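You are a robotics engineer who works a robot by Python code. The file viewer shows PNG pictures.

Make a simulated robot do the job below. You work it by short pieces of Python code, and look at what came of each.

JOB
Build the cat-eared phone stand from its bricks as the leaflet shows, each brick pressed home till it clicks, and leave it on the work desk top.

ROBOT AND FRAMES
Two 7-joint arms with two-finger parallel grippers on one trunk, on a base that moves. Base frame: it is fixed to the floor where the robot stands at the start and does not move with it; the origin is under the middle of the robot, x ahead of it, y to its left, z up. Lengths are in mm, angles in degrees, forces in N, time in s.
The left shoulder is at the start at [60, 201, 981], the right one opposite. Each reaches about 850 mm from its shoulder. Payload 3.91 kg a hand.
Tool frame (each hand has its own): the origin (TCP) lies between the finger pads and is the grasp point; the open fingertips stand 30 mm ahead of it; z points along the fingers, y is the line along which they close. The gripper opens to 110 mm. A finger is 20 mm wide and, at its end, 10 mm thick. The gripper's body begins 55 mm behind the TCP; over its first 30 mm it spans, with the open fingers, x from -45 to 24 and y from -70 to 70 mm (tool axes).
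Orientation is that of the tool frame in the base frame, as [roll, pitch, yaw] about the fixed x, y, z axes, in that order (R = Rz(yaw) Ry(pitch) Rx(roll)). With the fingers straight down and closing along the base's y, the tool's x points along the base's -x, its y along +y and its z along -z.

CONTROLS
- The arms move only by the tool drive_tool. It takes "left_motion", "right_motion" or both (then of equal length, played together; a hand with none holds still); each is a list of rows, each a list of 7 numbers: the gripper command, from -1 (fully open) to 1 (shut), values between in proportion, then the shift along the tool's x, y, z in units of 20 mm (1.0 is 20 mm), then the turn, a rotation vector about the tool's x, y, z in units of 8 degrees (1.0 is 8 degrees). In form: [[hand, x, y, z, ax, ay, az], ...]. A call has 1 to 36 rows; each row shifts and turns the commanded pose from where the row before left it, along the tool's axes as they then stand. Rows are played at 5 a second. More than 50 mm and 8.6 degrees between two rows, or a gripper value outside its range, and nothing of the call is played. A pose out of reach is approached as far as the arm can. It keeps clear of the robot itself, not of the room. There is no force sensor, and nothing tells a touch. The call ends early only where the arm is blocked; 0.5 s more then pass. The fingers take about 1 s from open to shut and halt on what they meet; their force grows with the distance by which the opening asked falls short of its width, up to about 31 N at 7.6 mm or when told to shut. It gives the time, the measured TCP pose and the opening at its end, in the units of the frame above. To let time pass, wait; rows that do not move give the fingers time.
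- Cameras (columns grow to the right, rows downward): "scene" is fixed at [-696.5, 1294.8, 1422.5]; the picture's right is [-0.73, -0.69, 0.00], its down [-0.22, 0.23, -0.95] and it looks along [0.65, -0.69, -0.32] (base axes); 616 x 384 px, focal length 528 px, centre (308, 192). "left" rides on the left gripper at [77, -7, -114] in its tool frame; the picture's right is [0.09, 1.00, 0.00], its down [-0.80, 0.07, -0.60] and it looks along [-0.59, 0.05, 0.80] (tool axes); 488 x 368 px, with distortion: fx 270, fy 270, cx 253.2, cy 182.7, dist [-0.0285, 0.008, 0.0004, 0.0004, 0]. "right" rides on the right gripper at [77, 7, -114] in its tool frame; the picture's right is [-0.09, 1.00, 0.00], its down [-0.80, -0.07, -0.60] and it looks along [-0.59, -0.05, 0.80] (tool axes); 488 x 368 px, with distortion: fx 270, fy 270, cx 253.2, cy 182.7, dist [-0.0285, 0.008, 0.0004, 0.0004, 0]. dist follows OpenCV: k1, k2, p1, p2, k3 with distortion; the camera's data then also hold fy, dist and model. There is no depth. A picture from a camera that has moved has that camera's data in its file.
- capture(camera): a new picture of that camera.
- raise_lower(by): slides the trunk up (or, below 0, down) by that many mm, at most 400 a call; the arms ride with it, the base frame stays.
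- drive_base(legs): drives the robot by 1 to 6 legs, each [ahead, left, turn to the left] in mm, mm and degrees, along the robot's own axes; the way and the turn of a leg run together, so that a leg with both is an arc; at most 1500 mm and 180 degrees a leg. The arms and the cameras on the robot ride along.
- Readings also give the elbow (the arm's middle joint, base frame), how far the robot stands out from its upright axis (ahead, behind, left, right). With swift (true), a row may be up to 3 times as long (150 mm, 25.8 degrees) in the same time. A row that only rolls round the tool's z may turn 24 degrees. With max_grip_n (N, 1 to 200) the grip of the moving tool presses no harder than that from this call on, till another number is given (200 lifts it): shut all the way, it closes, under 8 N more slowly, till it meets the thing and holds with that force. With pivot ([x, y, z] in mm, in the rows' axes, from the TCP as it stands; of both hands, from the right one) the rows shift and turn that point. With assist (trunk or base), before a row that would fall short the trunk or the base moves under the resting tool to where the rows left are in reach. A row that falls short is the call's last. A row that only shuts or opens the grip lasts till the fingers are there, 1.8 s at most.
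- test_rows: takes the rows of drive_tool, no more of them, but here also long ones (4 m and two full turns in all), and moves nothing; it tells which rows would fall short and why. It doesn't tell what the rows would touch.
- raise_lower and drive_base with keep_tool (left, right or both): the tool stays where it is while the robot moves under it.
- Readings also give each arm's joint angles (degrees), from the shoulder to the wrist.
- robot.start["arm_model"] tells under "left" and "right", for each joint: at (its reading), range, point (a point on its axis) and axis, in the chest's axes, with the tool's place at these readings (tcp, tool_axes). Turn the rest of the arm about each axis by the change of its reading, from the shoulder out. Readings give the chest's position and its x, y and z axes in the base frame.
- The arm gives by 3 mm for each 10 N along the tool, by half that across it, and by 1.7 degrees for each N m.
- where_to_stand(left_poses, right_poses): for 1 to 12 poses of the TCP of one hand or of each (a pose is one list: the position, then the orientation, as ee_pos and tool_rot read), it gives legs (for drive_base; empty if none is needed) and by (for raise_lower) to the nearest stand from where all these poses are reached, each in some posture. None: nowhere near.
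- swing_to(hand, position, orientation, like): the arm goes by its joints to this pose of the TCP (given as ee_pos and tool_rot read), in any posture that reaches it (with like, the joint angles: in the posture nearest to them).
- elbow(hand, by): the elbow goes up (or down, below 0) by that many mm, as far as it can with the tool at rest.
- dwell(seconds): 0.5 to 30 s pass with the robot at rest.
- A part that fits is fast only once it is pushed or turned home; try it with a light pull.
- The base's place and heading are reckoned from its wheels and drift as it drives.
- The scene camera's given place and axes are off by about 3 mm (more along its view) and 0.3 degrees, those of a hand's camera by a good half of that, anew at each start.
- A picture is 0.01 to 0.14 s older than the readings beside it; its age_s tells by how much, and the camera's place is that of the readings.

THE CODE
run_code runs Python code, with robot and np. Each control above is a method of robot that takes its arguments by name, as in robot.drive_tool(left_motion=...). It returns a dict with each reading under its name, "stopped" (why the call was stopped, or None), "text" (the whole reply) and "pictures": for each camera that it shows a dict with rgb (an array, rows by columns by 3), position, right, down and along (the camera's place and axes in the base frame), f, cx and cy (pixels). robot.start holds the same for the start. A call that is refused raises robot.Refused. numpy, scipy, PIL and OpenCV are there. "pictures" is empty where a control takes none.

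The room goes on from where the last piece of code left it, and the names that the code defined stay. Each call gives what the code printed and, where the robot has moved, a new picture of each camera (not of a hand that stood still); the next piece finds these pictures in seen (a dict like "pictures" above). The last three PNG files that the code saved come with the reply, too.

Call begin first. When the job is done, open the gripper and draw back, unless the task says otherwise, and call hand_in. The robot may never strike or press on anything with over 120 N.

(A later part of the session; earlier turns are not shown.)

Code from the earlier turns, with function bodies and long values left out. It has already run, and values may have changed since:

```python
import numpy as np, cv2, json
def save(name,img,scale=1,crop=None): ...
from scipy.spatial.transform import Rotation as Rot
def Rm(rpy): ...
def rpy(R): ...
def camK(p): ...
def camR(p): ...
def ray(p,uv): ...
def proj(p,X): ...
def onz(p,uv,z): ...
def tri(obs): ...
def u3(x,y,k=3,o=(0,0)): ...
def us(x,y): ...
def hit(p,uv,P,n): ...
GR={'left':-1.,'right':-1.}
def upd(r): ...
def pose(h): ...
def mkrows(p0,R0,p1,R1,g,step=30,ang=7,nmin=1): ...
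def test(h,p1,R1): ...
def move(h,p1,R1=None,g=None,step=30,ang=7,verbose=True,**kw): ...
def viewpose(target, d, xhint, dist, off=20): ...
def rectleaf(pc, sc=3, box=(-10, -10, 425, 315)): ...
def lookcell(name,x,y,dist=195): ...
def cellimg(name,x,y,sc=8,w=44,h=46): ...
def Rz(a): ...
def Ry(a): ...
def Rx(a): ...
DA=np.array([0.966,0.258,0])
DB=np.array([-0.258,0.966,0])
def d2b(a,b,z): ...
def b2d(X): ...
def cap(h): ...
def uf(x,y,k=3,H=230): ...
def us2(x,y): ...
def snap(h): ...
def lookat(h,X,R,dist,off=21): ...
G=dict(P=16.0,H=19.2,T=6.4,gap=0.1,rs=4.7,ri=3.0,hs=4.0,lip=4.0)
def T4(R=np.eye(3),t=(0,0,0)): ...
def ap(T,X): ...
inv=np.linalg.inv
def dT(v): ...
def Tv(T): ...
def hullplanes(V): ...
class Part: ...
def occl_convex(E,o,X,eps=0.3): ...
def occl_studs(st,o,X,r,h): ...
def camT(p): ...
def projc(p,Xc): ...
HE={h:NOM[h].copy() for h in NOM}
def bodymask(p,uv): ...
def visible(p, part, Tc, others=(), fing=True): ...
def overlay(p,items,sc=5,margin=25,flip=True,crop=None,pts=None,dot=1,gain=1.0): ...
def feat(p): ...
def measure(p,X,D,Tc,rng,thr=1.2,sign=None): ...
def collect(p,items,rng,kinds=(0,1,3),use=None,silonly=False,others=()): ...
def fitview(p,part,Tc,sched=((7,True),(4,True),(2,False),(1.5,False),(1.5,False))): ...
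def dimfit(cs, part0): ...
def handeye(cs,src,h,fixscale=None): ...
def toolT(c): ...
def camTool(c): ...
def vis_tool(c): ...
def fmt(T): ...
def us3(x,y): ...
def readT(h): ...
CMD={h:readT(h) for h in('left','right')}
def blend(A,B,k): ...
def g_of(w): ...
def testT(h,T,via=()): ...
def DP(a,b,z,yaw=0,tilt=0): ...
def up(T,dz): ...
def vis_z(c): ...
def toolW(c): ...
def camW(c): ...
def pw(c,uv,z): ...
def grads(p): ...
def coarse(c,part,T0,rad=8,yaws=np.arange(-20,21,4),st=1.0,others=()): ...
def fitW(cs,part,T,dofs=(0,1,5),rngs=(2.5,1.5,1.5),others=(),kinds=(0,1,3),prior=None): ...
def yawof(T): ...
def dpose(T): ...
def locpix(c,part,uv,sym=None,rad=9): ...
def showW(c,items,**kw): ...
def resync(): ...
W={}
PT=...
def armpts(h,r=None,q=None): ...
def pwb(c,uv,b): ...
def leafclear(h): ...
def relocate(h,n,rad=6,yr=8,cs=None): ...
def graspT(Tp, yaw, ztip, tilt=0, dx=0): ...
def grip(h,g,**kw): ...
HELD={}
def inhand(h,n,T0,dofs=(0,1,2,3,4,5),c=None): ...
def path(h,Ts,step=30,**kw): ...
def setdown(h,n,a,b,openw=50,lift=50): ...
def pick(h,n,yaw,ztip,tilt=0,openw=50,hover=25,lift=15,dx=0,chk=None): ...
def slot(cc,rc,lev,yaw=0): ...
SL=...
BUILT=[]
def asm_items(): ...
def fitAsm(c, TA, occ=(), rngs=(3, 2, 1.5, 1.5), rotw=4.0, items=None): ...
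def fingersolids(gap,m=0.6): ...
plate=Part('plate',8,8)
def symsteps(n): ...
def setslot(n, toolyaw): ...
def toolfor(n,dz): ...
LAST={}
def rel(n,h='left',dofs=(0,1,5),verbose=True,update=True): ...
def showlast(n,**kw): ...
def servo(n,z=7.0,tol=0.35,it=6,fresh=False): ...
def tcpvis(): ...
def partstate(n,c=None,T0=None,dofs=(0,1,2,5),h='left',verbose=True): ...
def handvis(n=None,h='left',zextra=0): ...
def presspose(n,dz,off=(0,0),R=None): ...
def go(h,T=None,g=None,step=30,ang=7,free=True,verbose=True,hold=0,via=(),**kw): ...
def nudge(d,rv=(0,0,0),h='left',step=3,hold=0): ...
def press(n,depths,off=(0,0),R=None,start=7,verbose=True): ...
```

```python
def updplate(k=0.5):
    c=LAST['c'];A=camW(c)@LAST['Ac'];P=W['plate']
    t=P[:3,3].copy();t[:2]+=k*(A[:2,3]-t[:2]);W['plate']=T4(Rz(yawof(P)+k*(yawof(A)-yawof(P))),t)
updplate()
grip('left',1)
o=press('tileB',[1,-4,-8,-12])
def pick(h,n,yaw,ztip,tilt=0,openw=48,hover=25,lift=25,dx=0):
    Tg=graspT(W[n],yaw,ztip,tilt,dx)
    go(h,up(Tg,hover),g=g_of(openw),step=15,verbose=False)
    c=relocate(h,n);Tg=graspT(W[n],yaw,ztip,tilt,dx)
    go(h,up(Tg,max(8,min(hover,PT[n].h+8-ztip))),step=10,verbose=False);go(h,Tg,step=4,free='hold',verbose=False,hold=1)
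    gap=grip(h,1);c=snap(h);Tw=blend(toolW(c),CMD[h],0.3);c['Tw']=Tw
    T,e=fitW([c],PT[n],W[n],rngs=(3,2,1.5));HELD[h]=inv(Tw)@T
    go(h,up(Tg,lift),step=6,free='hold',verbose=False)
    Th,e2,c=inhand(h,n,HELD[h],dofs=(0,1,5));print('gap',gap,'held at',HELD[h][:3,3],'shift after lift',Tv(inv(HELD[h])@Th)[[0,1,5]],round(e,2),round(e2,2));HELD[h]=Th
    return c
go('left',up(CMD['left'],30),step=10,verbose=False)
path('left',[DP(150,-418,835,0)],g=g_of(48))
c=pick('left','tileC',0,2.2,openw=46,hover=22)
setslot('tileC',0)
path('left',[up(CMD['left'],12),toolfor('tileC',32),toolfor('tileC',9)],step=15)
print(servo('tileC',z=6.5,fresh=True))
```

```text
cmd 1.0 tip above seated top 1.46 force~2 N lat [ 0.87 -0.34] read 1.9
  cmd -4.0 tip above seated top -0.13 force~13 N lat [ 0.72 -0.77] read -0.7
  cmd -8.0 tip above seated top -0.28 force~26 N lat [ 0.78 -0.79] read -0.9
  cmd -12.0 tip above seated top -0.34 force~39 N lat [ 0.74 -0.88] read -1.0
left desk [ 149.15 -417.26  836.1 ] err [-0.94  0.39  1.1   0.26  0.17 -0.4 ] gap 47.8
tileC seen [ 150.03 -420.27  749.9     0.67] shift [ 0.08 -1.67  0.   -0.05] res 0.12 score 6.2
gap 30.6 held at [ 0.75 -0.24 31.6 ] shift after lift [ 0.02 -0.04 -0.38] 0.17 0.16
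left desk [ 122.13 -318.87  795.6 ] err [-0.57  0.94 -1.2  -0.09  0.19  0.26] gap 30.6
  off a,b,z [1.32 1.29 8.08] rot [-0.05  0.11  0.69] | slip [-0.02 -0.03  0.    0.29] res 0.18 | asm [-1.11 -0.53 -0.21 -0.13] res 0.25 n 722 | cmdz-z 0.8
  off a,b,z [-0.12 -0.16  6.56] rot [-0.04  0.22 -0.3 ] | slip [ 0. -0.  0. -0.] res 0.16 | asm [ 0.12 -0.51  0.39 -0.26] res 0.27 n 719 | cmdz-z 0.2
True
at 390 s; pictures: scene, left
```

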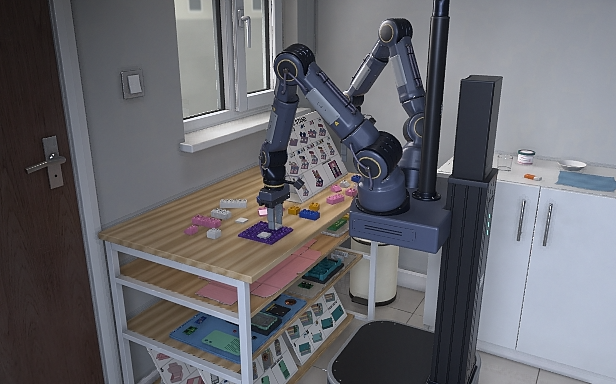

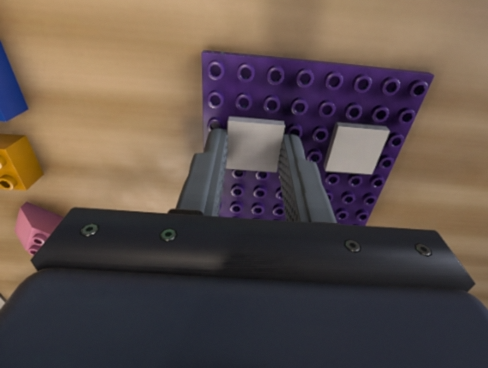

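```python
def insert(n,steps,lat=(0,0)):
    for i,dz in enumerate(steps):
        nudge(np.array([0,0,-dz])+((DA*lat[0]+DB*lat[1]) if i==0 else 0),hold=1,step=2.5);d,rv=rel(n,update=False)
    return d
d=insert('tileC',[1.3,1.3,1.5,1.5,1.5,1.5],lat=(0.4,0.1))
```

```text
off a,b,z [ 0.51 -0.29  4.77] rot [-0.01  0.23 -0.29] | slip [-0.    0.01  0.    0.04] res 0.16 | asm [-0.09 -0.42  0.71 -0.23] res 0.27 n 718 | cmdz-z 0.3
  off a,b,z [0.07 0.1  4.29] rot [-0.    0.22 -0.28] | slip [0.01 0.01 0.   0.03] res 0.16 | asm [-0.58 -0.24  0.41 -0.24] res 0.26 n 704 | cmdz-z -0.1
  off a,b,z [0.69 0.04 2.85] rot [-0.02  0.19 -0.22] | slip [0.01 0.02 0.   0.03] res 0.16 | asm [-0.67 -0.17 -0.34 -0.22] res 0.28 n 703 | cmdz-z 0.5
  off a,b,z [0.74 0.02 2.5 ] rot [0.05 0.23 0.02] | slip [0.01 0.02 0.   0.06] res 0.18 | asm [-0.59 -0.31 -0.31 -0.44] res 0.30 n 700 | cmdz-z -0.6
  off a,b,z [0.74 0.04 2.29] rot [0.07 0.21 0.04] | slip [0.   0.03 0.   0.07] res 0.16 | asm [-0.39 -0.85  0.53 -0.5 ] res 0.27 n 696 | cmdz-z -2.8
  off a,b,z [0.72 0.02 2.16] rot [0.09 0.15 0.01] | slip [ 0.01  0.03 -0.    0.06] res 0.16 | asm [ 0.37 -1.13  0.84 -0.47] res 0.27 n 700 | cmdz-z -4.5
at 394 s; pictures: scene, left
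```

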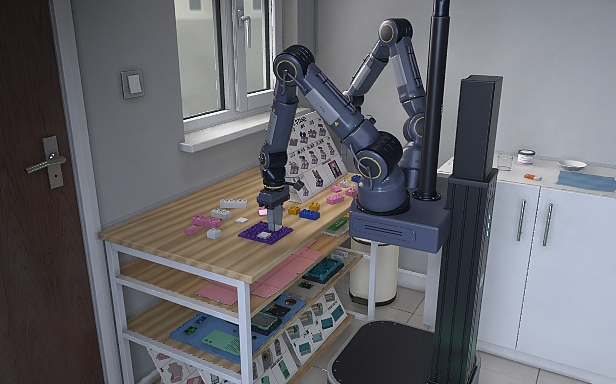

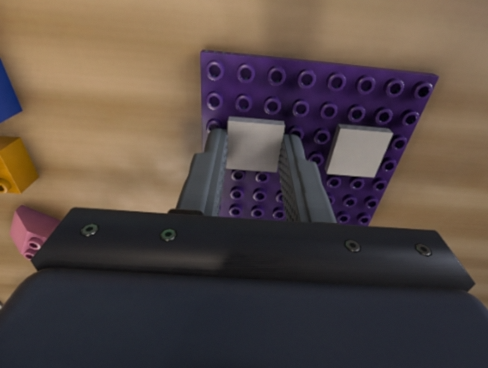

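```python
def release(n,unload,openw=42,lift=22):
    nudge([0,0,unload],step=3);grip('left',g_of(openw));nudge([0,0,lift],step=8)
release('tileC',4.0)
E=partstate('tileC',T0=up(SL['tileC'],2.5),dofs=(0,1,5));updplate()
grip('left',1)
o=press('tileC',[3,0,-3,-6,-10])
go('left',up(CMD['left'],30),g=g_of(48),step=10,hold=2,verbose=False)
E=partstate('tileC',dofs=(0,1,5));BUILT.append('tileC');updplate()
path('left',[DP(82,-474,845,0)])
c=pick('left','blueB',0,8,openw=46,hover=24)
print(setslot('blueB',0))
path('left',[up(CMD['left'],15),toolfor('blueB',35),toolfor('blueB',10)],step=15)
print(servo('blueB',z=7,fresh=True));save('a.png',showlast('blueB',sc=5,margin=6,gain=1.3))
```

```text
tileC in slot [ 0.51  0.16  2.5  -0.   -0.    0.01] res 0.18 asm [-0.85 -2.12  0.61 -0.13  0.01 -0.77] 0.25
  cmd 3.0 tip above seated top 3.52 force~2 N lat [-0.24  0.2 ] read 4.6
  cmd 0.0 tip above seated top 2.17 force~7 N lat [-0.87  0.46] read 2.5
  cmd -3.0 tip above seated top -0.55 force~8 N lat [-0.93  0.61] read 0.1
  cmd -6.0 tip above seated top -0.55 force~18 N lat [-0.95  0.59] read -0.0
  cmd -10.0 tip above seated top -0.71 force~31 N lat [-0.99  0.53] read -0.1
tileC in slot [ 0.35  0.11  0.    0.   -0.   -0.01] res 0.19 asm [ 0.59 -1.32  0.49 -0.05 -0.01 -0.31] 0.2
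left desk [  81.74 -475.53  845.6 ] err [ 0.2  -1.67  0.6  -0.12  0.07  0.1 ] gap 48.1
blueB seen [  83.01 -476.16  749.9   179.75] shift [ 1.16 -1.22  0.   -0.12] res 0.22 score 6.3
gap 30.5 held at [ 0.87 -0.19 37.33] shift after lift [-0.01 -0.   -0.03] 0.21 0.18
1.1572265984461012
left desk [ 172.14 -256.37  803.4 ] err [ 0.65  2.17 -0.13  0.24 -0.27 -0.24] gap 30.5
  off a,b,z [1.21 2.01 9.97] rot [ 0.22 -1.05 -0.33] | slip [ 0.13  0.02  0.   -0.09] res 0.32 | asm [-0.11 -0.46  0.9  -0.02] res 0.38 n 495 | cmdz-z -0.4
  off a,b,z [-1.87 -0.56  6.25] rot [ 0.07 -0.39  0.26] | slip [-0.05 -0.01  0.    0.01] res 0.25 | asm [ 1.69 -0.79 -0.3  -0.04] res 0.27 n 644 | cmdz-z 1.1
  off a,b,z [-0.21  0.08  6.52] rot [-0.01 -0.39  0.28] | slip [-0.    0.01 -0.   -0.01] res 0.25 | asm [ 1.38 -0.12  1.19 -0.1 ] res 0.25 n 631 | cmdz-z 0.1
True
at 417 s; pictures: scene, left, a.png
```

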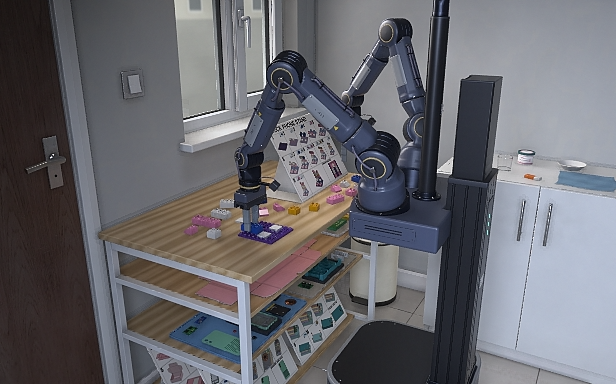

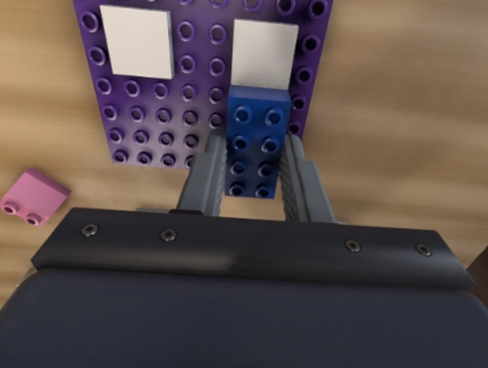

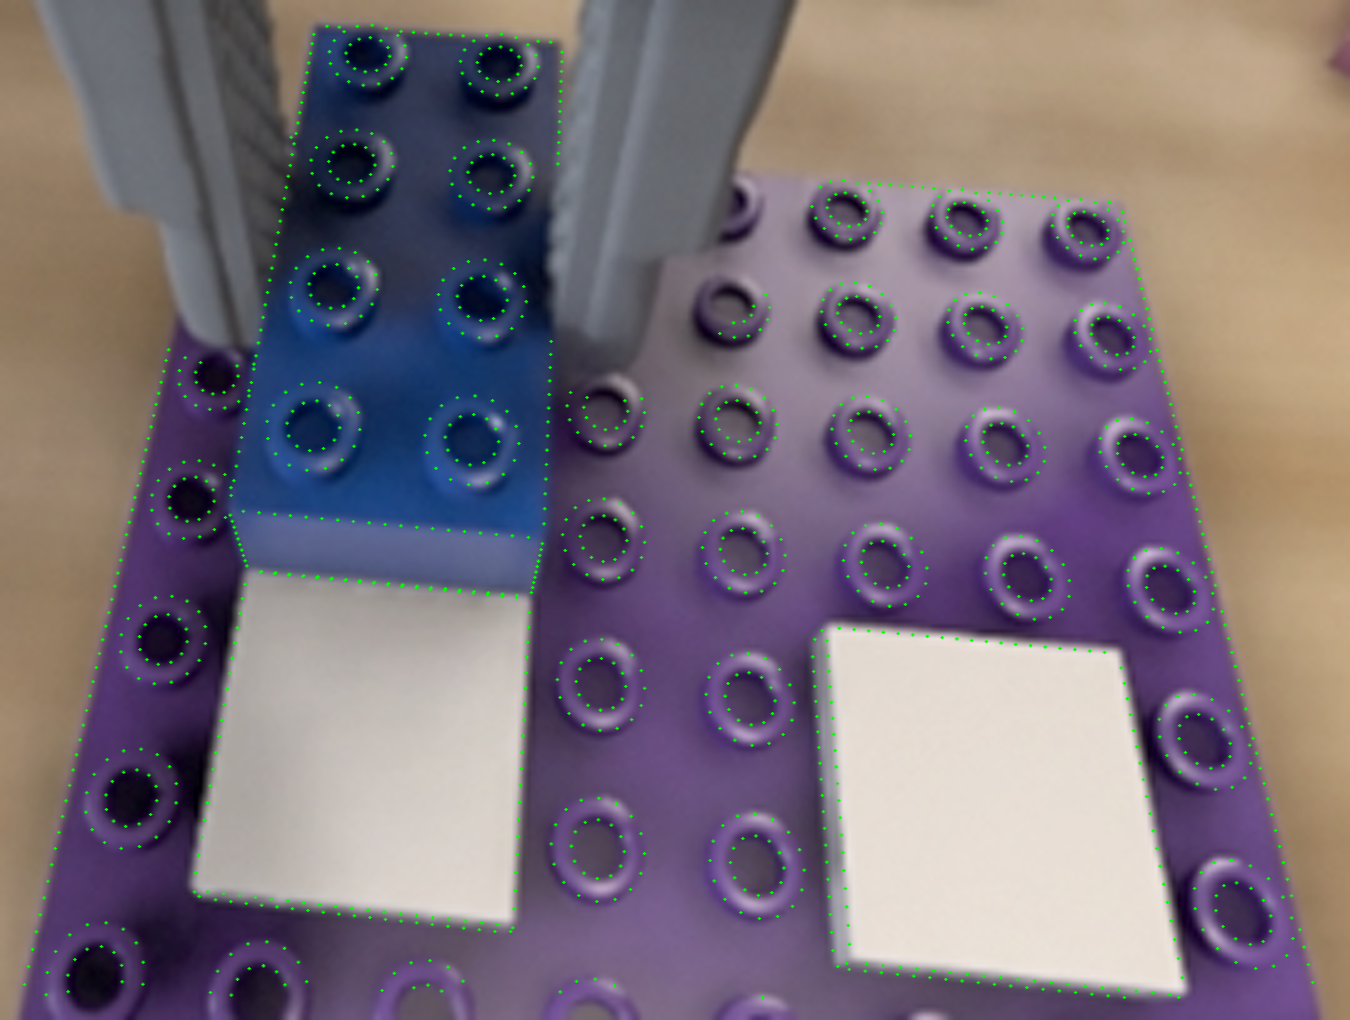

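```python
nudge(DA*0.9+[0,0,1.5],rv=(0,0,-0.2),hold=1);rel('blueB')
d=insert('blueB',[1.5,1.5,1.5])
```

```text
off a,b,z [0.53 0.33 8.38] rot [ 0.03 -0.37 -0.28] | slip [ 0.02 -0.   -0.    0.03] res 0.24 | asm [ 1.25 -0.55  1.34  0.03] res 0.28 n 666 | cmdz-z -0.4
  off a,b,z [ 0.51 -0.03  6.47] rot [ 0.03 -0.37 -0.26] | slip [0.04 0.   0.   0.01] res 0.31 | asm [ 1.46 -0.85 -0.04  0.02] res 0.27 n 660 | cmdz-z 1.4
  off a,b,z [ 2.24 -0.2   7.59] rot [ 2.    0.05 -0.5 ] | slip [0.02 0.   0.   0.  ] res 0.30 | asm [ 0.49 -0.91 -0.53  0.28] res 0.48 n 486 | cmdz-z 0.1
  off a,b,z [0.7  0.41 3.98] rot [ 0.02 -0.37 -0.24] | slip [ 0.01  0.   -0.    0.01] res 0.28 | asm [ 1.46 -0.82  0.6   0.03] res 0.28 n 645 | cmdz-z 0.2
at 419 s; pictures: scene
```

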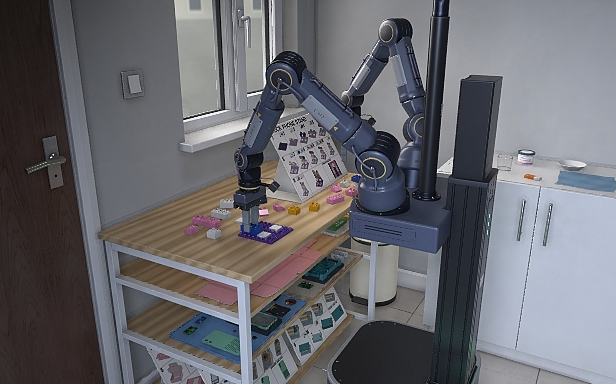

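```python
def fitAsm(c,TA,occ=(),rngs=(2,1.5,1.5,1.5),items=None,rad=3.5):
    items=items or asm_items();T0=inv(camW(c))@TA;v=np.zeros(6)
    GX,GY=grads(c);Xs=[];Ds=[]
    its=[(q,T0@S_) for q,S_ in items]
    for k,(q,S_) in enumerate(items):
        vis,sil=visible(c,q,T0@S_,[it for j,it in enumerate(its) if j!=k]+list(occ));sel=vis&(q.K!=2)
        Xs.append(ap(S_,q.X[sel]));Ds.append(q.D[sel]@S_[:3,:3].T)
    X=np.vstack(Xs);D=np.vstack(Ds);u0=projc(c,ap(T0,X));t=projc(c,ap(T0,X+D*.3))-u0;t/=np.linalg.norm(t,axis=1)[:,None]+1e-9
    g=np.arange(-rad,rad+.01,0.5);off=np.array([(x,y,z) for x in g for y in g for z in(-1,0,1)])
    u=projc(c,ap(T0,X[None]+off[:,None])).astype(np.float32)
    gx=cv2.remap(GX,u[...,0],u[...,1],cv2.INTER_LINEAR);gy=cv2.remap(GY,u[...,0],u[...,1],cv2.INTER_LINEAR)
    s_=np.minimum(np.linalg.norm(-gx*t[None,:,1,None]+gy*t[None,:,0,None],axis=2),8).mean(1);v[:3]=off[s_.argmax()]
    for it,rng in enumerate(rngs):
        Tc=T0@dT(v);o=collect(c,[(q,Tc@S_) for q,S_ in items],rng,others=occ)
        X=np.vstack([ap(items[k][1],items[k][0].X[idx]) for k,idx,m,n,w in o]);m=np.vstack([x[2] for x in o]);n=np.vstack([x[3] for x in o]);w=np.concatenate([x[4] for x in o])
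        r_=lambda v:((projc(c,ap(T0@dT(v),X))-m)*n).sum(1)
        pw_=np.array([.02,.02,.3,6,6,.05])
        for j in range(6):
            r0=r_(v);J=np.stack([(r_(v+np.eye(6)[i]*1e-3)-r0)/1e-3 for i in range(6)],1)
            ww=w**2/np.sqrt(1+(r0/0.3)**2)
            v=v-np.linalg.solve(J.T@(J*ww[:,None])+np.diag(pw_**2),J.T@(ww*r0)+pw_**2*v)
    res=np.abs(r_(v))[w>0.3]
    return T0@dT(v),v,float(np.median(res)),int((w>0.3).sum())
rel('blueB',update=False);updplate()
d=insert('blueB',[1.5,1.5,2,2,2,2])
```

```text
off a,b,z [0.72 0.41 3.96] rot [ 0.02 -0.3  -0.25] | slip [-0.   -0.   -0.    0.01] res 0.28 | asm [ 1.47 -0.82  0.59  0.05] res 0.28 n 648 | cmdz-z 0.2
  off a,b,z [0.32 0.92 3.28] rot [ 0.02 -0.34 -0.3 ] | slip [-0.06 -0.   -0.   -0.04] res 0.30 | asm [ 1.73 -0.24  0.6   0.01] res 0.27 n 649 | cmdz-z -0.6
  off a,b,z [0.31 0.79 3.24] rot [ 0.02 -0.21 -0.37] | slip [-0.07 -0.01  0.   -0.04] res 0.29 | asm [ 1.64 -0.07  0.61 -0.02] res 0.26 n 651 | cmdz-z -2.1
  off a,b,z [0.32 0.77 3.21] rot [-0.02 -0.2  -0.4 ] | slip [-0.06 -0.01  0.   -0.05] res 0.31 | asm [ 1.61 -0.05  0.56 -0.01] res 0.27 n 652 | cmdz-z -4.0
  off a,b,z [0.3  0.77 3.21] rot [-0.08 -0.22 -0.42] | slip [-0.06 -0.01  0.   -0.07] res 0.31 | asm [ 1.63 -0.05  0.59 -0.05] res 0.26 n 650 | cmdz-z -6.0
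  off a,b,z [0.4  0.85 2.97] rot [-0.17 -0.18 -0.39] | slip [-0.12 -0.06 -0.   -0.05] res 0.31 | asm [1.22 0.26 0.65 0.03] res 0.27 n 650 | cmdz-z -7.8
  off a,b,z [0.45 0.93 2.91] rot [-0.06 -0.19 -0.36] | slip [-0.15 -0.09 -0.   -0.05] res 0.32 | asm [1.24 0.18 0.63 0.01] res 0.27 n 649 | cmdz-z -9.7
at 422 s; pictures: scene
```

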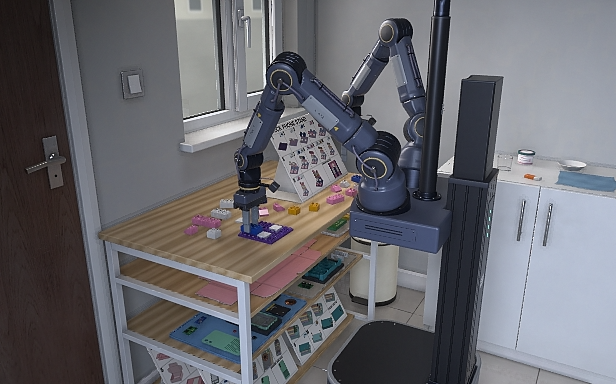

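```python
nudge([0,0,11],step=3,hold=1);d,rv=rel('blueB')
def servo2(n,z,aim=(0.4,0),tol=0.3,it=8,ytol=0.25):
    d,rv=LAST['d'],LAST['rv'];A=DA*aim[0]+DB*aim[1]
    for i in range(it):
        e=d-A;e[2]=d[2]-z
        if np.hypot(e[0],e[1])<tol and abs(rv[2])<ytol and abs(e[2])<0.7: return True
        nudge([-0.7*e[0],-0.7*e[1],-0.8*e[2] if abs(e[2])>0.4 else 0],[0,0,-0.6*rv[2]],hold=1)
        d,rv=rel(n,update=False)
    return False
print(servo2('blueB',4.6,aim=(0.45,0)))
```

```text
off a,b,z [0.5  0.38 3.24] rot [ 0.02 -0.32 -0.3 ] | slip [-0.15 -0.07 -0.   -0.03] res 0.29 | asm [ 1.45 -0.13  0.55 -0.12] res 0.26 n 652 | cmdz-z 1.0
  off a,b,z [0.35 0.05 5.05] rot [ 0.06 -0.39 -0.27] | slip [ 0.05  0.   -0.    0.03] res 0.28 | asm [ 1.22  0.33  0.54 -0.03] res 0.28 n 655 | cmdz-z 0.3
  off a,b,z [0.47 0.6  4.84] rot [ 0.05 -0.29  0.26] | slip [0.06 0.   0.   0.04] res 0.30 | asm [ 0.92  0.45 -0.05 -0.02] res 0.26 n 650 | cmdz-z 0.7
  off a,b,z [0.44 0.55 4.89] rot [ 0.04 -0.31  0.23] | slip [0.08 0.   0.   0.03] res 0.31 | asm [ 0.91  0.51 -0.04 -0.05] res 0.27 n 650 | cmdz-z 0.7
  off a,b,z [ 0.36 -0.31  4.64] rot [ 0.01 -0.28 -0.28] | slip [ 0.05 -0.01 -0.    0.03] res 0.26 | asm [ 1.05  0.57 -0.08 -0.1 ] res 0.27 n 652 | cmdz-z 0.9
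  off a,b,z [ 0.4  -0.76  4.73] rot [-0.   -0.2   0.18] | slip [ 0.07 -0.    0.    0.03] res 0.29 | asm [ 1.1  -0.42  0.3  -0.  ] res 0.25 n 653 | cmdz-z 0.5
  off a,b,z [0.62 0.2  5.1 ] rot [ 0.   -0.22  0.15] | slip [ 0.09  0.01 -0.    0.02] res 0.31 | asm [ 0.46 -0.64  0.53 -0.01] res 0.25 n 647 | cmdz-z -0.2
True
at 427 s; pictures: scene
```

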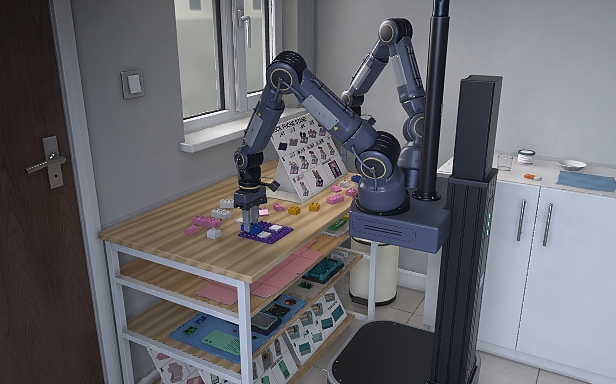

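```python
d=insert('blueB',[1.5,1.5,1.5])
```

```text
off a,b,z [ 0.66 -0.3   3.41] rot [ 0.04 -0.23  0.17] | slip [ 0.03 -0.    0.    0.04] res 0.26 | asm [ 0.62 -0.18  1.44 -0.05] res 0.27 n 647 | cmdz-z -0.9
  off a,b,z [0.78 0.11 2.4 ] rot [ 0.02 -0.22 -0.15] | slip [ 0.01  0.   -0.    0.04] res 0.30 | asm [ 1.32 -0.32  0.08  0.28] res 0.27 n 646 | cmdz-z 0.0
  off a,b,z [0.81 0.1  2.24] rot [ 0.12 -0.21 -0.14] | slip [ 0.01  0.   -0.    0.05] res 0.31 | asm [ 0.44 -0.18  0.28  0.29] res 0.28 n 647 | cmdz-z -1.5
at 428 s; pictures: scene
```

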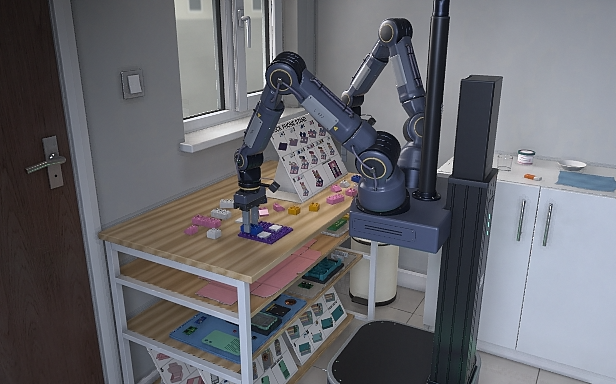

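```python
d=insert('blueB',[2,2,2,2,2,2])
```

```text
off a,b,z [0.81 0.12 2.1 ] rot [ 0.16 -0.25 -0.15] | slip [ 0.   -0.01  0.    0.03] res 0.31 | asm [ 0.44 -0.14  0.36  0.29] res 0.27 n 648 | cmdz-z -3.4
  off a,b,z [0.81 0.1  1.9 ] rot [ 0.19 -0.17 -0.12] | slip [ 0.01 -0.   -0.    0.06] res 0.33 | asm [ 0.44 -0.2   0.35  0.34] res 0.27 n 648 | cmdz-z -5.2
  off a,b,z [0.83 0.11 1.68] rot [ 0.22 -0.14 -0.14] | slip [-0.   -0.01 -0.    0.04] res 0.33 | asm [0.59 0.47 0.83 0.34] res 0.27 n 647 | cmdz-z -7.5
  off a,b,z [ 0.78  0.09 -0.87] rot [ 0.24 -0.05 -0.13] | slip [ 0.04  0.   -0.    0.07] res 0.31 | asm [ 1.4  -0.08  1.03  0.35] res 0.26 n 642 | cmdz-z -7.2
  off a,b,z [ 0.76  0.11 -1.1 ] rot [ 0.25 -0.11 -0.13] | slip [ 0.04 -0.01  0.    0.06] res 0.29 | asm [ 1.42 -0.09  1.06  0.34] res 0.26 n 643 | cmdz-z -8.9
  off a,b,z [ 0.78  0.09 -1.19] rot [ 0.3  -0.25 -0.13] | slip [ 0.03 -0.    0.    0.06] res 0.29 | asm [ 0.74 -0.36  1.01  0.31] res 0.27 n 642 | cmdz-z -10.8
at 432 s; pictures: scene, left
```

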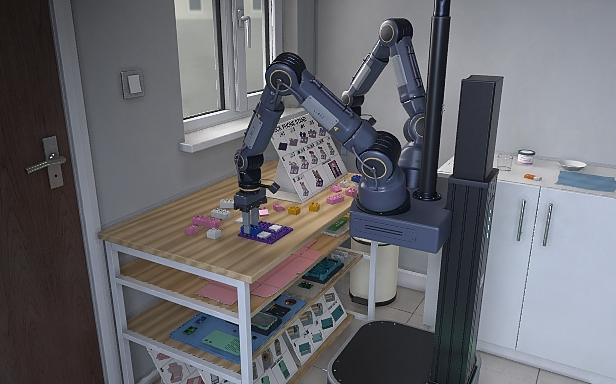

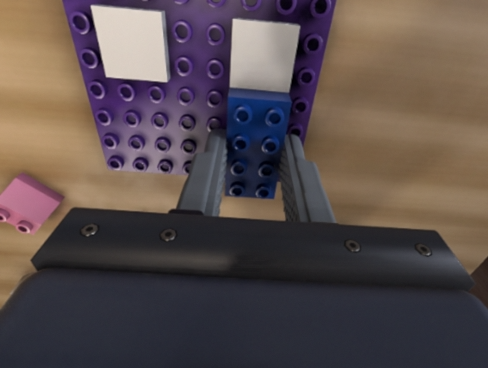

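```python
release('blueB',10.5,lift=30)
ZD=750.5
for n in W: W[n][2,3]+=0.6
E=partstate('blueB',dofs=(0,1,5));BUILT.append('blueB');updplate()
E=partstate('blueB',dofs=(2,))
grip('left',1)
o=press('blueB',[2,-4,-13])
go('left',up(CMD['left'],40),g=g_of(48),step=10,hold=2,verbose=False)
# right hand brings the other blue brick over
go('left',DP(170,-200,880),step=25,verbose=False)
path('right',[DP(93,-924,850,-20)],g=g_of(50))
c=pick('right','blueA',-20,6,openw=48,hover=24)
path('right',[up(CMD['right'],25),DP(85,-480,845,0)])
c=setdown('right','blueA',82,-470,openw=46)
path('right',[DP(85,-480,860,0),DP(100,-820,880,0)])
```

```text
blueB in slot [-0.07  0.06 -0.   -0.    0.   -0.25] res 0.25 asm [ 1.34 -0.85 -0.2  -0.05  0.03  0.2 ] 0.26
blueB in slot [ 0.   0.   0.1 -0.   0.  -0. ] res 0.24 asm [ 0.67 -0.43 -0.21 -0.05  0.02  0.1 ] 0.25
  cmd 2.0 tip above seated top 1.74 force~0 N lat [0.13 0.09] read 1.9
  cmd -4.0 tip above seated top -0.49 force~12 N lat [ 0.08 -0.33] read -0.6
  cmd -13.0 tip above seated top -0.53 force~42 N lat [ 0.13 -0.34] read -0.7
right desk [  92.66 -923.25  850.1 ] err [-0.43  0.39  0.1  -0.22 -0.18  0.1 ] gap 50.3
blueA seen [  92.78 -924.14  750.5   -20.38] shift [-0.01  0.55  0.    0.12] res 0.2 score 6.0
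gap 30.5 held at [ 0.37  0.11 36.5 ] shift after lift [ 0.02  0.04 -0.04] 0.23 0.25
right desk [  85.68 -478.97  846.  ] err [ 0.45  1.05  1.   -0.32  0.02  0.  ] gap 30.5
right desk [  82.66 -470.92  786.4 ] err [ 0.53 -0.78 -0.1   0.26  0.14 -0.  ] gap 30.5
blueA seen [  81.6  -470.65  750.5     0.24] shift [-0.38 -0.78  0.   -0.14] res 0.2 score 6.4
right desk [  98.52 -820.71  880.1 ] err [-1.16 -1.28  0.1   0.    0.    0.  ] gap 46.6
at 464 s; pictures: scene, right, left
```

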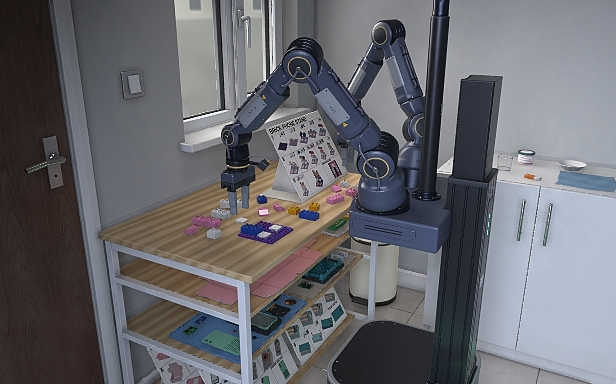

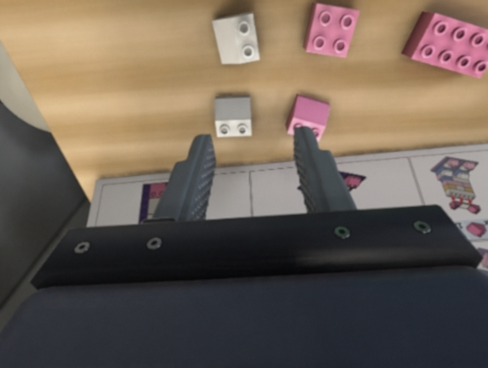

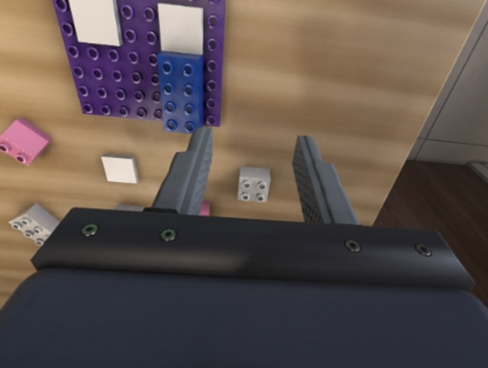

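```python
def aimvec(bias=0.3):
    v=-CMD['left'][:3,0];return np.array([v@DA,v@DB])*bias
def approach(n,toolyaw,hover=9,away=(0,0),zsafe=None):
    print('yaw diff',setslot(n,toolyaw))
    A=DA*away[0]+DB*away[1]
    T1=toolfor(n,hover+22);T1[:3,3]+=A;T2=toolfor(n,hover+1);T2[:3,3]+=A
    z=max(T1[2,3],zsafe or 0,CMD['left'][2,3]);U=CMD['left'].copy();U[2,3]=z;T0=T1.copy();T0[2,3]=z
    path('left',[U,T0,T1],step=22,verbose=False);go('left',T2,step=8,verbose=False)
    rel(n);updplate()
    return servo2(n,hover,aim=aimvec()+np.array(away),tol=0.45,it=5,ytol=0.4)
def enter(n,tries=4,zin=3.5):
    d=LAST['d']
    if d[2]>6.5:
        nudge([0,0,5.3-d[2]],step=2.5,hold=1);d,rv=rel(n,update=False)
        if d[2]>6.8: print('CAUGHT HIGH');return False
    for t in range(tries):
        servo2(n,5.2,aim=aimvec(),tol=0.35,it=5,ytol=0.35)
        z0=LAST['d'][2];dz=z0-1.2
        nudge([0,0,-dz],step=1.5,hold=1);d,rv=rel(n,update=False)
        if d[2]<zin: return True
        nudge([0,0,-1.5],step=1.5,hold=1);d,rv=rel(n,update=False)
        if d[2]<zin: return True
        print(' not entered, retry');nudge([0,0,dz+1.8],step=3,hold=1);rel(n,update=False)
    return False
def defl(): return toolW(LAST['c'])[2,3]-CMD['left'][2,3]
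def pushhome(n,maxdefl=14,st=2.5):
    while defl()<maxdefl-1:
        nudge([0,0,-st],step=2.5,hold=1);d,rv=rel(n,update=False)
        if d[2]<0.3 and defl()>maxdefl*0.6:break
    return LAST['d'][2]
def finish(n,depth,off=(0,0),lift=30,R=None):
    release(n,max(0,defl()-0.5),lift=lift)
    partstate(n,dofs=(0,1,5));
    if n not in BUILT:BUILT.append(n)
    updplate();grip('left',1)
    o=press(n,[1,-depth/2,-depth],off=off,R=R)
    go('left',up(CMD['left'],30),g=g_of(48),step=10,hold=2,verbose=False)
    partstate(n,dofs=(2,))
path('left',[DP(82,-470,850,0)])
c=pick('left','blueA',0,8,openw=46,hover=24)
print(approach('blueA',0,hover=9,away=(0.5,0),zsafe=850))
print(enter('blueA'))
```

```text
left desk [  81.86 -469.25  849.6 ] err [-0.27  0.56 -0.4   0.15 -0.17  0.  ] gap 48.4
blueA seen [  81.34 -469.89  750.5     0.62] shift [-0.26  0.75  0.    0.38] res 0.21 score 6.4
gap 30.6 held at [ 0.61 -0.27 37.95] shift after lift [ 0.   -0.01 -0.06] 0.33 0.35
yaw diff 1.2186962341240246
  off a,b,z [-0.11 -0.2   9.59] rot [-0.02 -0.12 -0.04] | slip [-0.07 -0.05 -0.   -0.08] res 0.32 | asm [0.08 0.72 0.18 0.06] res 0.26 n 745 | cmdz-z 0.4
  off a,b,z [ 0.68 -0.1   9.7 ] rot [-0.01 -0.1  -0.04] | slip [-0.02  0.01 -0.   -0.01] res 0.27 | asm [-1.17  0.42  0.44  0.04] res 0.27 n 743 | cmdz-z -0.4
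  off a,b,z [ 0.65 -0.67  8.94] rot [-0.04 -0.14 -0.09] | slip [-0.02  0.01 -0.   -0.05] res 0.27 | asm [-0.19 -0.17 -0.02  0.06] res 0.28 n 746 | cmdz-z 0.2
  off a,b,z [0.95 0.28 9.21] rot [-0.04 -0.12 -0.02] | slip [-0.02  0.01  0.    0.  ] res 0.30 | asm [ 0.27 -0.01 -0.62  0.03] res 0.28 n 740 | cmdz-z 0.5
True
  off a,b,z [1.37 0.64 5.16] rot [-0.06 -0.13 -0.  ] | slip [-0.01  0.02 -0.    0.04] res 0.31 | asm [0.03 0.44 0.04 0.06] res 0.26 n 730 | cmdz-z 0.0
  off a,b,z [1.27 0.27 5.29] rot [-0.04 -0.14 -0.02] | slip [-0.03  0.    0.    0.01] res 0.28 | asm [0.01 0.29 0.15 0.05] res 0.29 n 731 | cmdz-z -0.2
  off a,b,z [-0.3  -0.02  5.81] rot [-0.06 -0.17  0.01] | slip [0.   0.03 0.   0.07] res 0.32 | asm [ 0.02  0.28 -0.71  0.06] res 0.26 n 739 | cmdz-z 0.1
  off a,b,z [ 0.58 -0.16  4.87] rot [-0.04 -0.16 -0.  ] | slip [-0.08  0.02  0.    0.05] res 0.29 | asm [-0.31 -0.54 -0.17  0.01] res 0.26 n 738 | cmdz-z 0.0
  off a,b,z [-0.11 -0.11  3.83] rot [ 0.01 -0.17 -0.13] | slip [ 0.01  0.01 -0.    0.05] res 0.32 | asm [0.25 0.23 0.53 0.18] res 0.28 n 731 | cmdz-z -3.3
  off a,b,z [-0.09 -0.09  3.6 ] rot [ 0.07 -0.17 -0.13] | slip [0.01 0.02 0.   0.04] res 0.34 | asm [0.25 0.23 0.53 0.17] res 0.27 n 730 | cmdz-z -4.6
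 not entered, retry
  off a,b,z [-0.09 -0.09  3.69] rot [-0.02 -0.18 -0.13] | slip [ 0.03  0.02 -0.    0.05] res 0.35 | asm [-0.4   0.28  0.42  0.25] res 0.27 n 730 | cmdz-z 0.8
  off a,b,z [-0.09 -0.09  3.63] rot [ 0.04 -0.16 -0.14] | slip [ 0.02  0.02 -0.    0.03] res 0.35 | asm [-0.05 -0.3   2.31  0.17] res 0.26 n 728 | cmdz-z 0.3
  off a,b,z [-0.08 -0.1   3.63] rot [ 0.02 -0.14 -0.13] | slip [0.02 0.01 0.   0.03] res 0.34 | asm [0.33 0.01 3.53 0.2 ] res 0.27 n 730 | cmdz-z 0.3
  off a,b,z [-0.09 -0.1   3.67] rot [ 0.01 -0.17 -0.14] | slip [ 0.01  0.01 -0.    0.03] res 0.33 | asm [0.85 0.19 4.18 0.21] res 0.28 n 729 | cmdz-z 0.8
  off a,b,z [-0.12 -0.12  3.77] rot [-0.06 -0.14 -0.16] | slip [0.01 0.01 0.   0.02] res 0.33 | asm [ 0.77 -0.09  5.9   0.63] res 0.29 n 735 | cmdz-z 0.2
  off a,b,z [-1.39 -2.92  8.68] rot [-0.23  0.15  0.32] | slip [ 0.01  0.01 -0.    0.02] res 0.34 | asm [2.8  3.14 2.23 0.17] res 0.46 n 472 | cmdz-z 0.1
  off a,b,z [-0.08 -0.1   3.57] rot [ 0.01 -0.11 -0.14] | slip [ 0.02  0.01 -0.    0.02] res 0.35 | asm [ 1.24 -0.02  0.29  0.63] res 0.27 n 730 | cmdz-z -0.2
  off a,b,z [-0.09 -0.09  3.57] rot [-0.01 -0.09 -0.14] | slip [0.01 0.01 0.   0.01] res 0.35 | asm [ 1.7  -0.05  0.29  0.63] res 0.27 n 729 | cmdz-z -1.7
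 not entered, retry
  off a,b,z [-0.61 -1.33  6.11] rot [-0.28  0.19  0.35] | slip [ 0.02  0.01 -0.    0.03] res 0.37 | asm [1.85 1.83 5.02 0.14] res 0.45 n 530 | cmdz-z 0.2
  off a,b,z [-0.1  -0.12  3.73] rot [-0.1  -0.1  -0.12] | slip [0.02 0.01 0.   0.03] res 0.36 | asm [2.46 1.82 6.53 0.64] res 0.27 n 733 | cmdz-z 0.4
  off a,b,z [-0.63 -1.21  8.11] rot [-0.2  -0.    0.29] | slip [ 0.02  0.02 -0.    0.03] res 0.35 | asm [3.21 2.25 3.42 0.25] res 0.72 n 475 | cmdz-z 0.3
  off a,b,z [-0.1  -0.11  3.75] rot [-0.13 -0.06 -0.13] | slip [ 0.02  0.02 -0.    0.01] res 0.32 | asm [ 4.05  1.88  5.04 -0.01] res 0.26 n 733 | cmdz-z 0.7
  off a,b,z [-0.14 -0.18  3.94] rot [-0.17 -0.1  -0.18] | slip [ 0.04  0.02 -0.   -0.  ] res 0.34 | asm [3.35 1.89 6.2  0.02] res 0.25 n 715 | cmdz-z 0.5
  off a,b,z [0.46 0.71 8.66] rot [-0.13  0.01  0.16] | slip [ 0.02  0.02 -0.    0.02] res 0.34 | asm [ 3.92  1.44  2.29 -0.2 ] res 0.54 n 432 | cmdz-z 0.7
  off a,b,z [-0.09 -0.11  3.67] rot [-0.09 -0.1  -0.17] | slip [ 0.02  0.   -0.   -0.01] res 0.34 | asm [3.55 2.87 0.62 0.13] res 0.26 n 732 | cmdz-z -0.1
  off a,b,z [-0.08 -0.06  3.6 ] rot [-0.14 -0.06 -0.12] | slip [ 0.01  0.02  0.   -0.  ] res 0.35 | asm [3.49 2.5  0.22 0.09] res 0.27 n 728 | cmdz-z -1.1
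 not entered, retry
  off a,b,z [-0.51  0.37  9.35] rot [-0.13  0.07 -0.45] | slip [ 0.01  0.02  0.   -0.01] res 0.33 | asm [3.75 1.33 2.24 0.29] res 0.56 n 493 | cmdz-z 0.3
  off a,b,z [-0.1  -0.08  3.66] rot [-0.15 -0.05 -0.11] | slip [0.02 0.03 0.   0.02] res 0.34 | asm [3.58 1.82 4.31 0.5 ] res 0.26 n 731 | cmdz-z 0.7
  off a,b,z [ 1.05 -1.94  6.83] rot [-0.32 -0.02 -0.14] | slip [ 0.02  0.02 -0.    0.  ] res 0.32 | asm [3.54 2.98 2.94 0.46] res 0.48 n 456 | cmdz-z 0.2
  off a,b,z [0.17 0.78 7.97] rot [-0.19 -0.04  0.21] | slip [ 0.02  0.02 -0.   -0.  ] res 0.33 | asm [3.67 3.29 1.56 0.16] res 0.59 n 476 | cmdz-z -1.0
  off a,b,z [-0.09 -0.08  3.63] rot [-0.13 -0.05 -0.16] | slip [ 0.02  0.01  0.   -0.04] res 0.33 | asm [4.23 2.8  2.79 0.46] res 0.27 n 730 | cmdz-z -0.1
  off a,b,z [-0.09 -0.07  3.68] rot [-0.16 -0.07 -0.14] | slip [ 0.03  0.03  0.   -0.01] res 0.37 | asm [4.19 1.79 4.04 0.45] res 0.26 n 731 | cmdz-z -0.2
  off a,b,z [-0.08 -0.07  3.68] rot [-0.16 -0.03 -0.11] | slip [ 0.03  0.02 -0.    0.01] res 0.35 | asm [4.9  2.46 1.39 0.57] res 0.27 n 726 | cmdz-z 0.0
  off a,b,z [-0.07 -0.07  3.62] rot [-0.23 -0.07 -0.11] | slip [ 0.02  0.02  0.   -0.  ] res 0.33 | asm [3.92 3.63 0.31 0.44] res 0.26 n 728 | cmdz-z -0.3
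 not entered, retry
  off a,b,z [ 1.85 -0.15  3.6 ] rot [-0.21 -0.05 -0.19] | slip [ 0.02  0.01  0.   -0.04] res 0.32 | asm [3.1  3.38 3.11 0.46] res 0.35 n 528 | cmdz-z 1.2
False
at 499 s; pictures: scene, left
```

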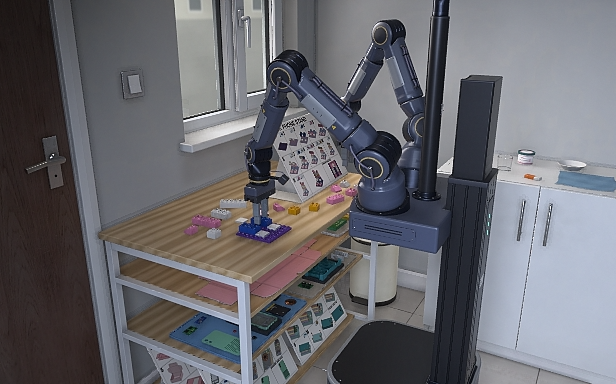

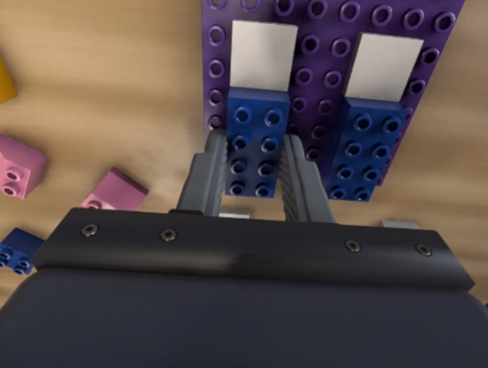

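```python
c=snap('left');A=toolW(c)@HELD['left']@inv(up(SL['blueA'],3.65));print(dpose(A),dpose(W['plate']))
zp=W['plate'][2,3]
nudge([0,0,-(A[2,3]-zp)-1.0],step=1.5,hold=1)
c=snap('left');A=toolW(c)@HELD['left']@inv(up(SL['blueA'],3.65));print(dpose(A))
W['plate']=T4(Rz(yawof(A)),[A[0,3],A[1,3],zp])
rel('blueA',update=False);updplate(1.0)
def pushhome(n,maxdefl=14,st=2.5):
    z0=LAST['d'][2]
    while defl()<maxdefl-1:
        nudge([0,0,-st],step=2.5,hold=1);d,rv=rel(n,update=False)
    print('went down by',z0-d[2]);return z0-d[2]
pushhome('blueA',13)
```

```text
[ 144.16 -287.27  754.31   -0.49] [ 139.08 -290.51  751.4    -0.8 ]
[ 143.8  -287.16  751.39   -0.35]
  off a,b,z [-0.08 -0.08  3.64] rot [-0.22 -0.07 -0.14] | slip [ 0.02  0.01 -0.   -0.04] res 0.34 | asm [0.03 0.07 0.16 0.1 ] res 0.27 n 729 | cmdz-z 0.2
  off a,b,z [-0.09 -0.07  3.57] rot [-0.22 -0.11 -0.13] | slip [ 0.01  0.02 -0.   -0.02] res 0.33 | asm [ 0.09 -0.05 -0.19 -0.06] res 0.26 n 729 | cmdz-z -1.9
  off a,b,z [-0.09 -0.07  3.6 ] rot [-0.2  -0.17 -0.13] | slip [ 0.02  0.03 -0.   -0.01] res 0.33 | asm [-0.21 -0.34  0.05 -0.07] res 0.26 n 732 | cmdz-z -4.6
  off a,b,z [-0.12 -0.09  3.38] rot [-0.11 -0.14 -0.16] | slip [ 0.01  0.01 -0.   -0.04] res 0.32 | asm [-0.2  -0.68  0.66  0.03] res 0.27 n 731 | cmdz-z -7.5
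  off a,b,z [-0.18 -0.11  0.49] rot [-0.14 -0.07 -0.11] | slip [-0.07  0.02 -0.    0.  ] res 0.31 | asm [-0.98 -0.86 -0.2   0.03] res 0.27 n 728 | cmdz-z -6.2
  off a,b,z [-0.16 -0.11  0.48] rot [-0.14 -0.08 -0.13] | slip [-0.05  0.02  0.   -0.02] res 0.31 | asm [-0.95 -0.91 -0.19  0.03] res 0.27 n 728 | cmdz-z -8.7
  off a,b,z [-0.16 -0.09  0.46] rot [-0.09 -0.15 -0.07] | slip [-0.06  0.04  0.    0.05] res 0.31 | asm [-0.89 -0.9  -0.22  0.04] res 0.29 n 729 | cmdz-z -11.2
  off a,b,z [ 0.71  0.06 -1.05] rot [-0.07 -0.26 -0.06] | slip [ 0.58  0.16  0.   -0.03] res 0.28 | asm [-0.88 -1.47 -0.28  0.02] res 0.29 n 708 | cmdz-z -12.1
went down by 4.69566250847484
at 503 s; pictures: scene, left
```

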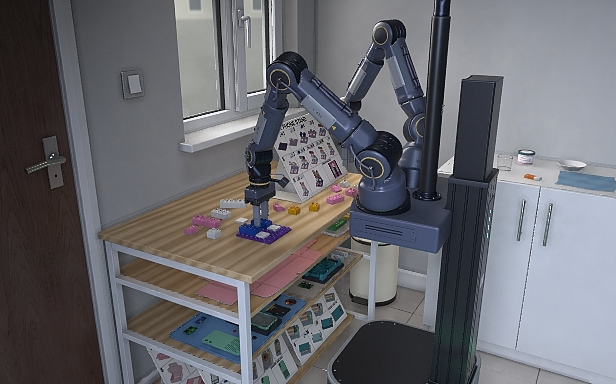

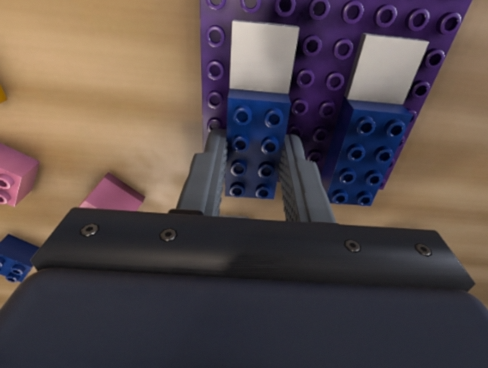

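```python
finish('blueA',13)
def seat(n,maxdefl,tries=3):
    d=LAST['d']
    if d[2]>6.5:
        nudge([0,0,5.6-d[2]],step=2.5,hold=1);d,rv=rel(n,update=False)
        if d[2]>7: print('CAUGHT HIGH');return False
    servo2(n,5.6,aim=aimvec(0.2),tol=0.35,it=4,ytol=0.35)
    nudge([0,0,-(LAST['d'][2]-2.0)],step=1.5,hold=1);d,rv=rel(n,update=False)
    while defl()<maxdefl-1:
        nudge([0,0,-2.5],step=2.5,hold=1);d,rv=rel(n,update=False)
        if d[2]<1.2 and defl()>maxdefl*0.65:break
    print('SEATED' if d[2]<1.2 else 'NOT SEATED',d)
    return d[2]<1.2
path('left',[up(CMD['left'],10),DP(232,-424,850,-43)])
c=pick('left','psA',-43,7.5,openw=46,hover=24)
print(approach('psA',0,hover=9,away=(-0.6,0),zsafe=850))
save('a.png',showlast('psA',sc=5,margin=6,gain=1.3))
```

```text
blueA in slot [ 0.03  0.04  0.   -0.    0.   -0.07] res 0.23 asm [-0.58 -0.37 -0.23 -0.05  0.11 -0.09] 0.24
  cmd 1.0 tip above seated top 1.26 force~1 N lat [-0.33 -0.16] read -0.1
  cmd -6.5 tip above seated top -0.69 force~19 N lat [-0.03 -0.66] read -1.4
  cmd -13.0 tip above seated top -0.70 force~41 N lat [-0.04 -0.69] read -1.5
blueA in slot [ 0.    0.    0.18 -0.    0.    0.  ] res 0.21 asm [ 0.49 -0.16  0.29 -0.06  0.15 -0.08] 0.22
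left desk [ 231.81 -424.34  850.6 ] err [-0.   -0.47  0.6   0.04 -0.14 -0.1 ] gap 47.8
psA seen [ 235.23 -420.95  750.5  -132.75] shift [1.56 1.07 0.   0.23] res 0.16 score 6.1
gap 30.4 held at [ 0.19 -0.34 37.71] shift after lift [0.   0.   0.02] 0.21 0.17
yaw diff 0.5488348628227868
  off a,b,z [-0.9   0.42 10.01] rot [ 0.01 -0.06 -0.26] | slip [ 0.04 -0.05 -0.   -0.19] res 0.19 | asm [ 1.52 -0.38  0.18  0.03] res 0.22 n 552 | cmdz-z -0.1
  off a,b,z [-0.52  0.31  9.37] rot [ 0.01 -0.04 -0.23] | slip [-0.01 -0.    0.    0.02] res 0.19 | asm [ 0.07  0.05 -0.15 -0.05] res 0.22 n 547 | cmdz-z 0.0
True
at 526 s; pictures: scene, left, a.png
```

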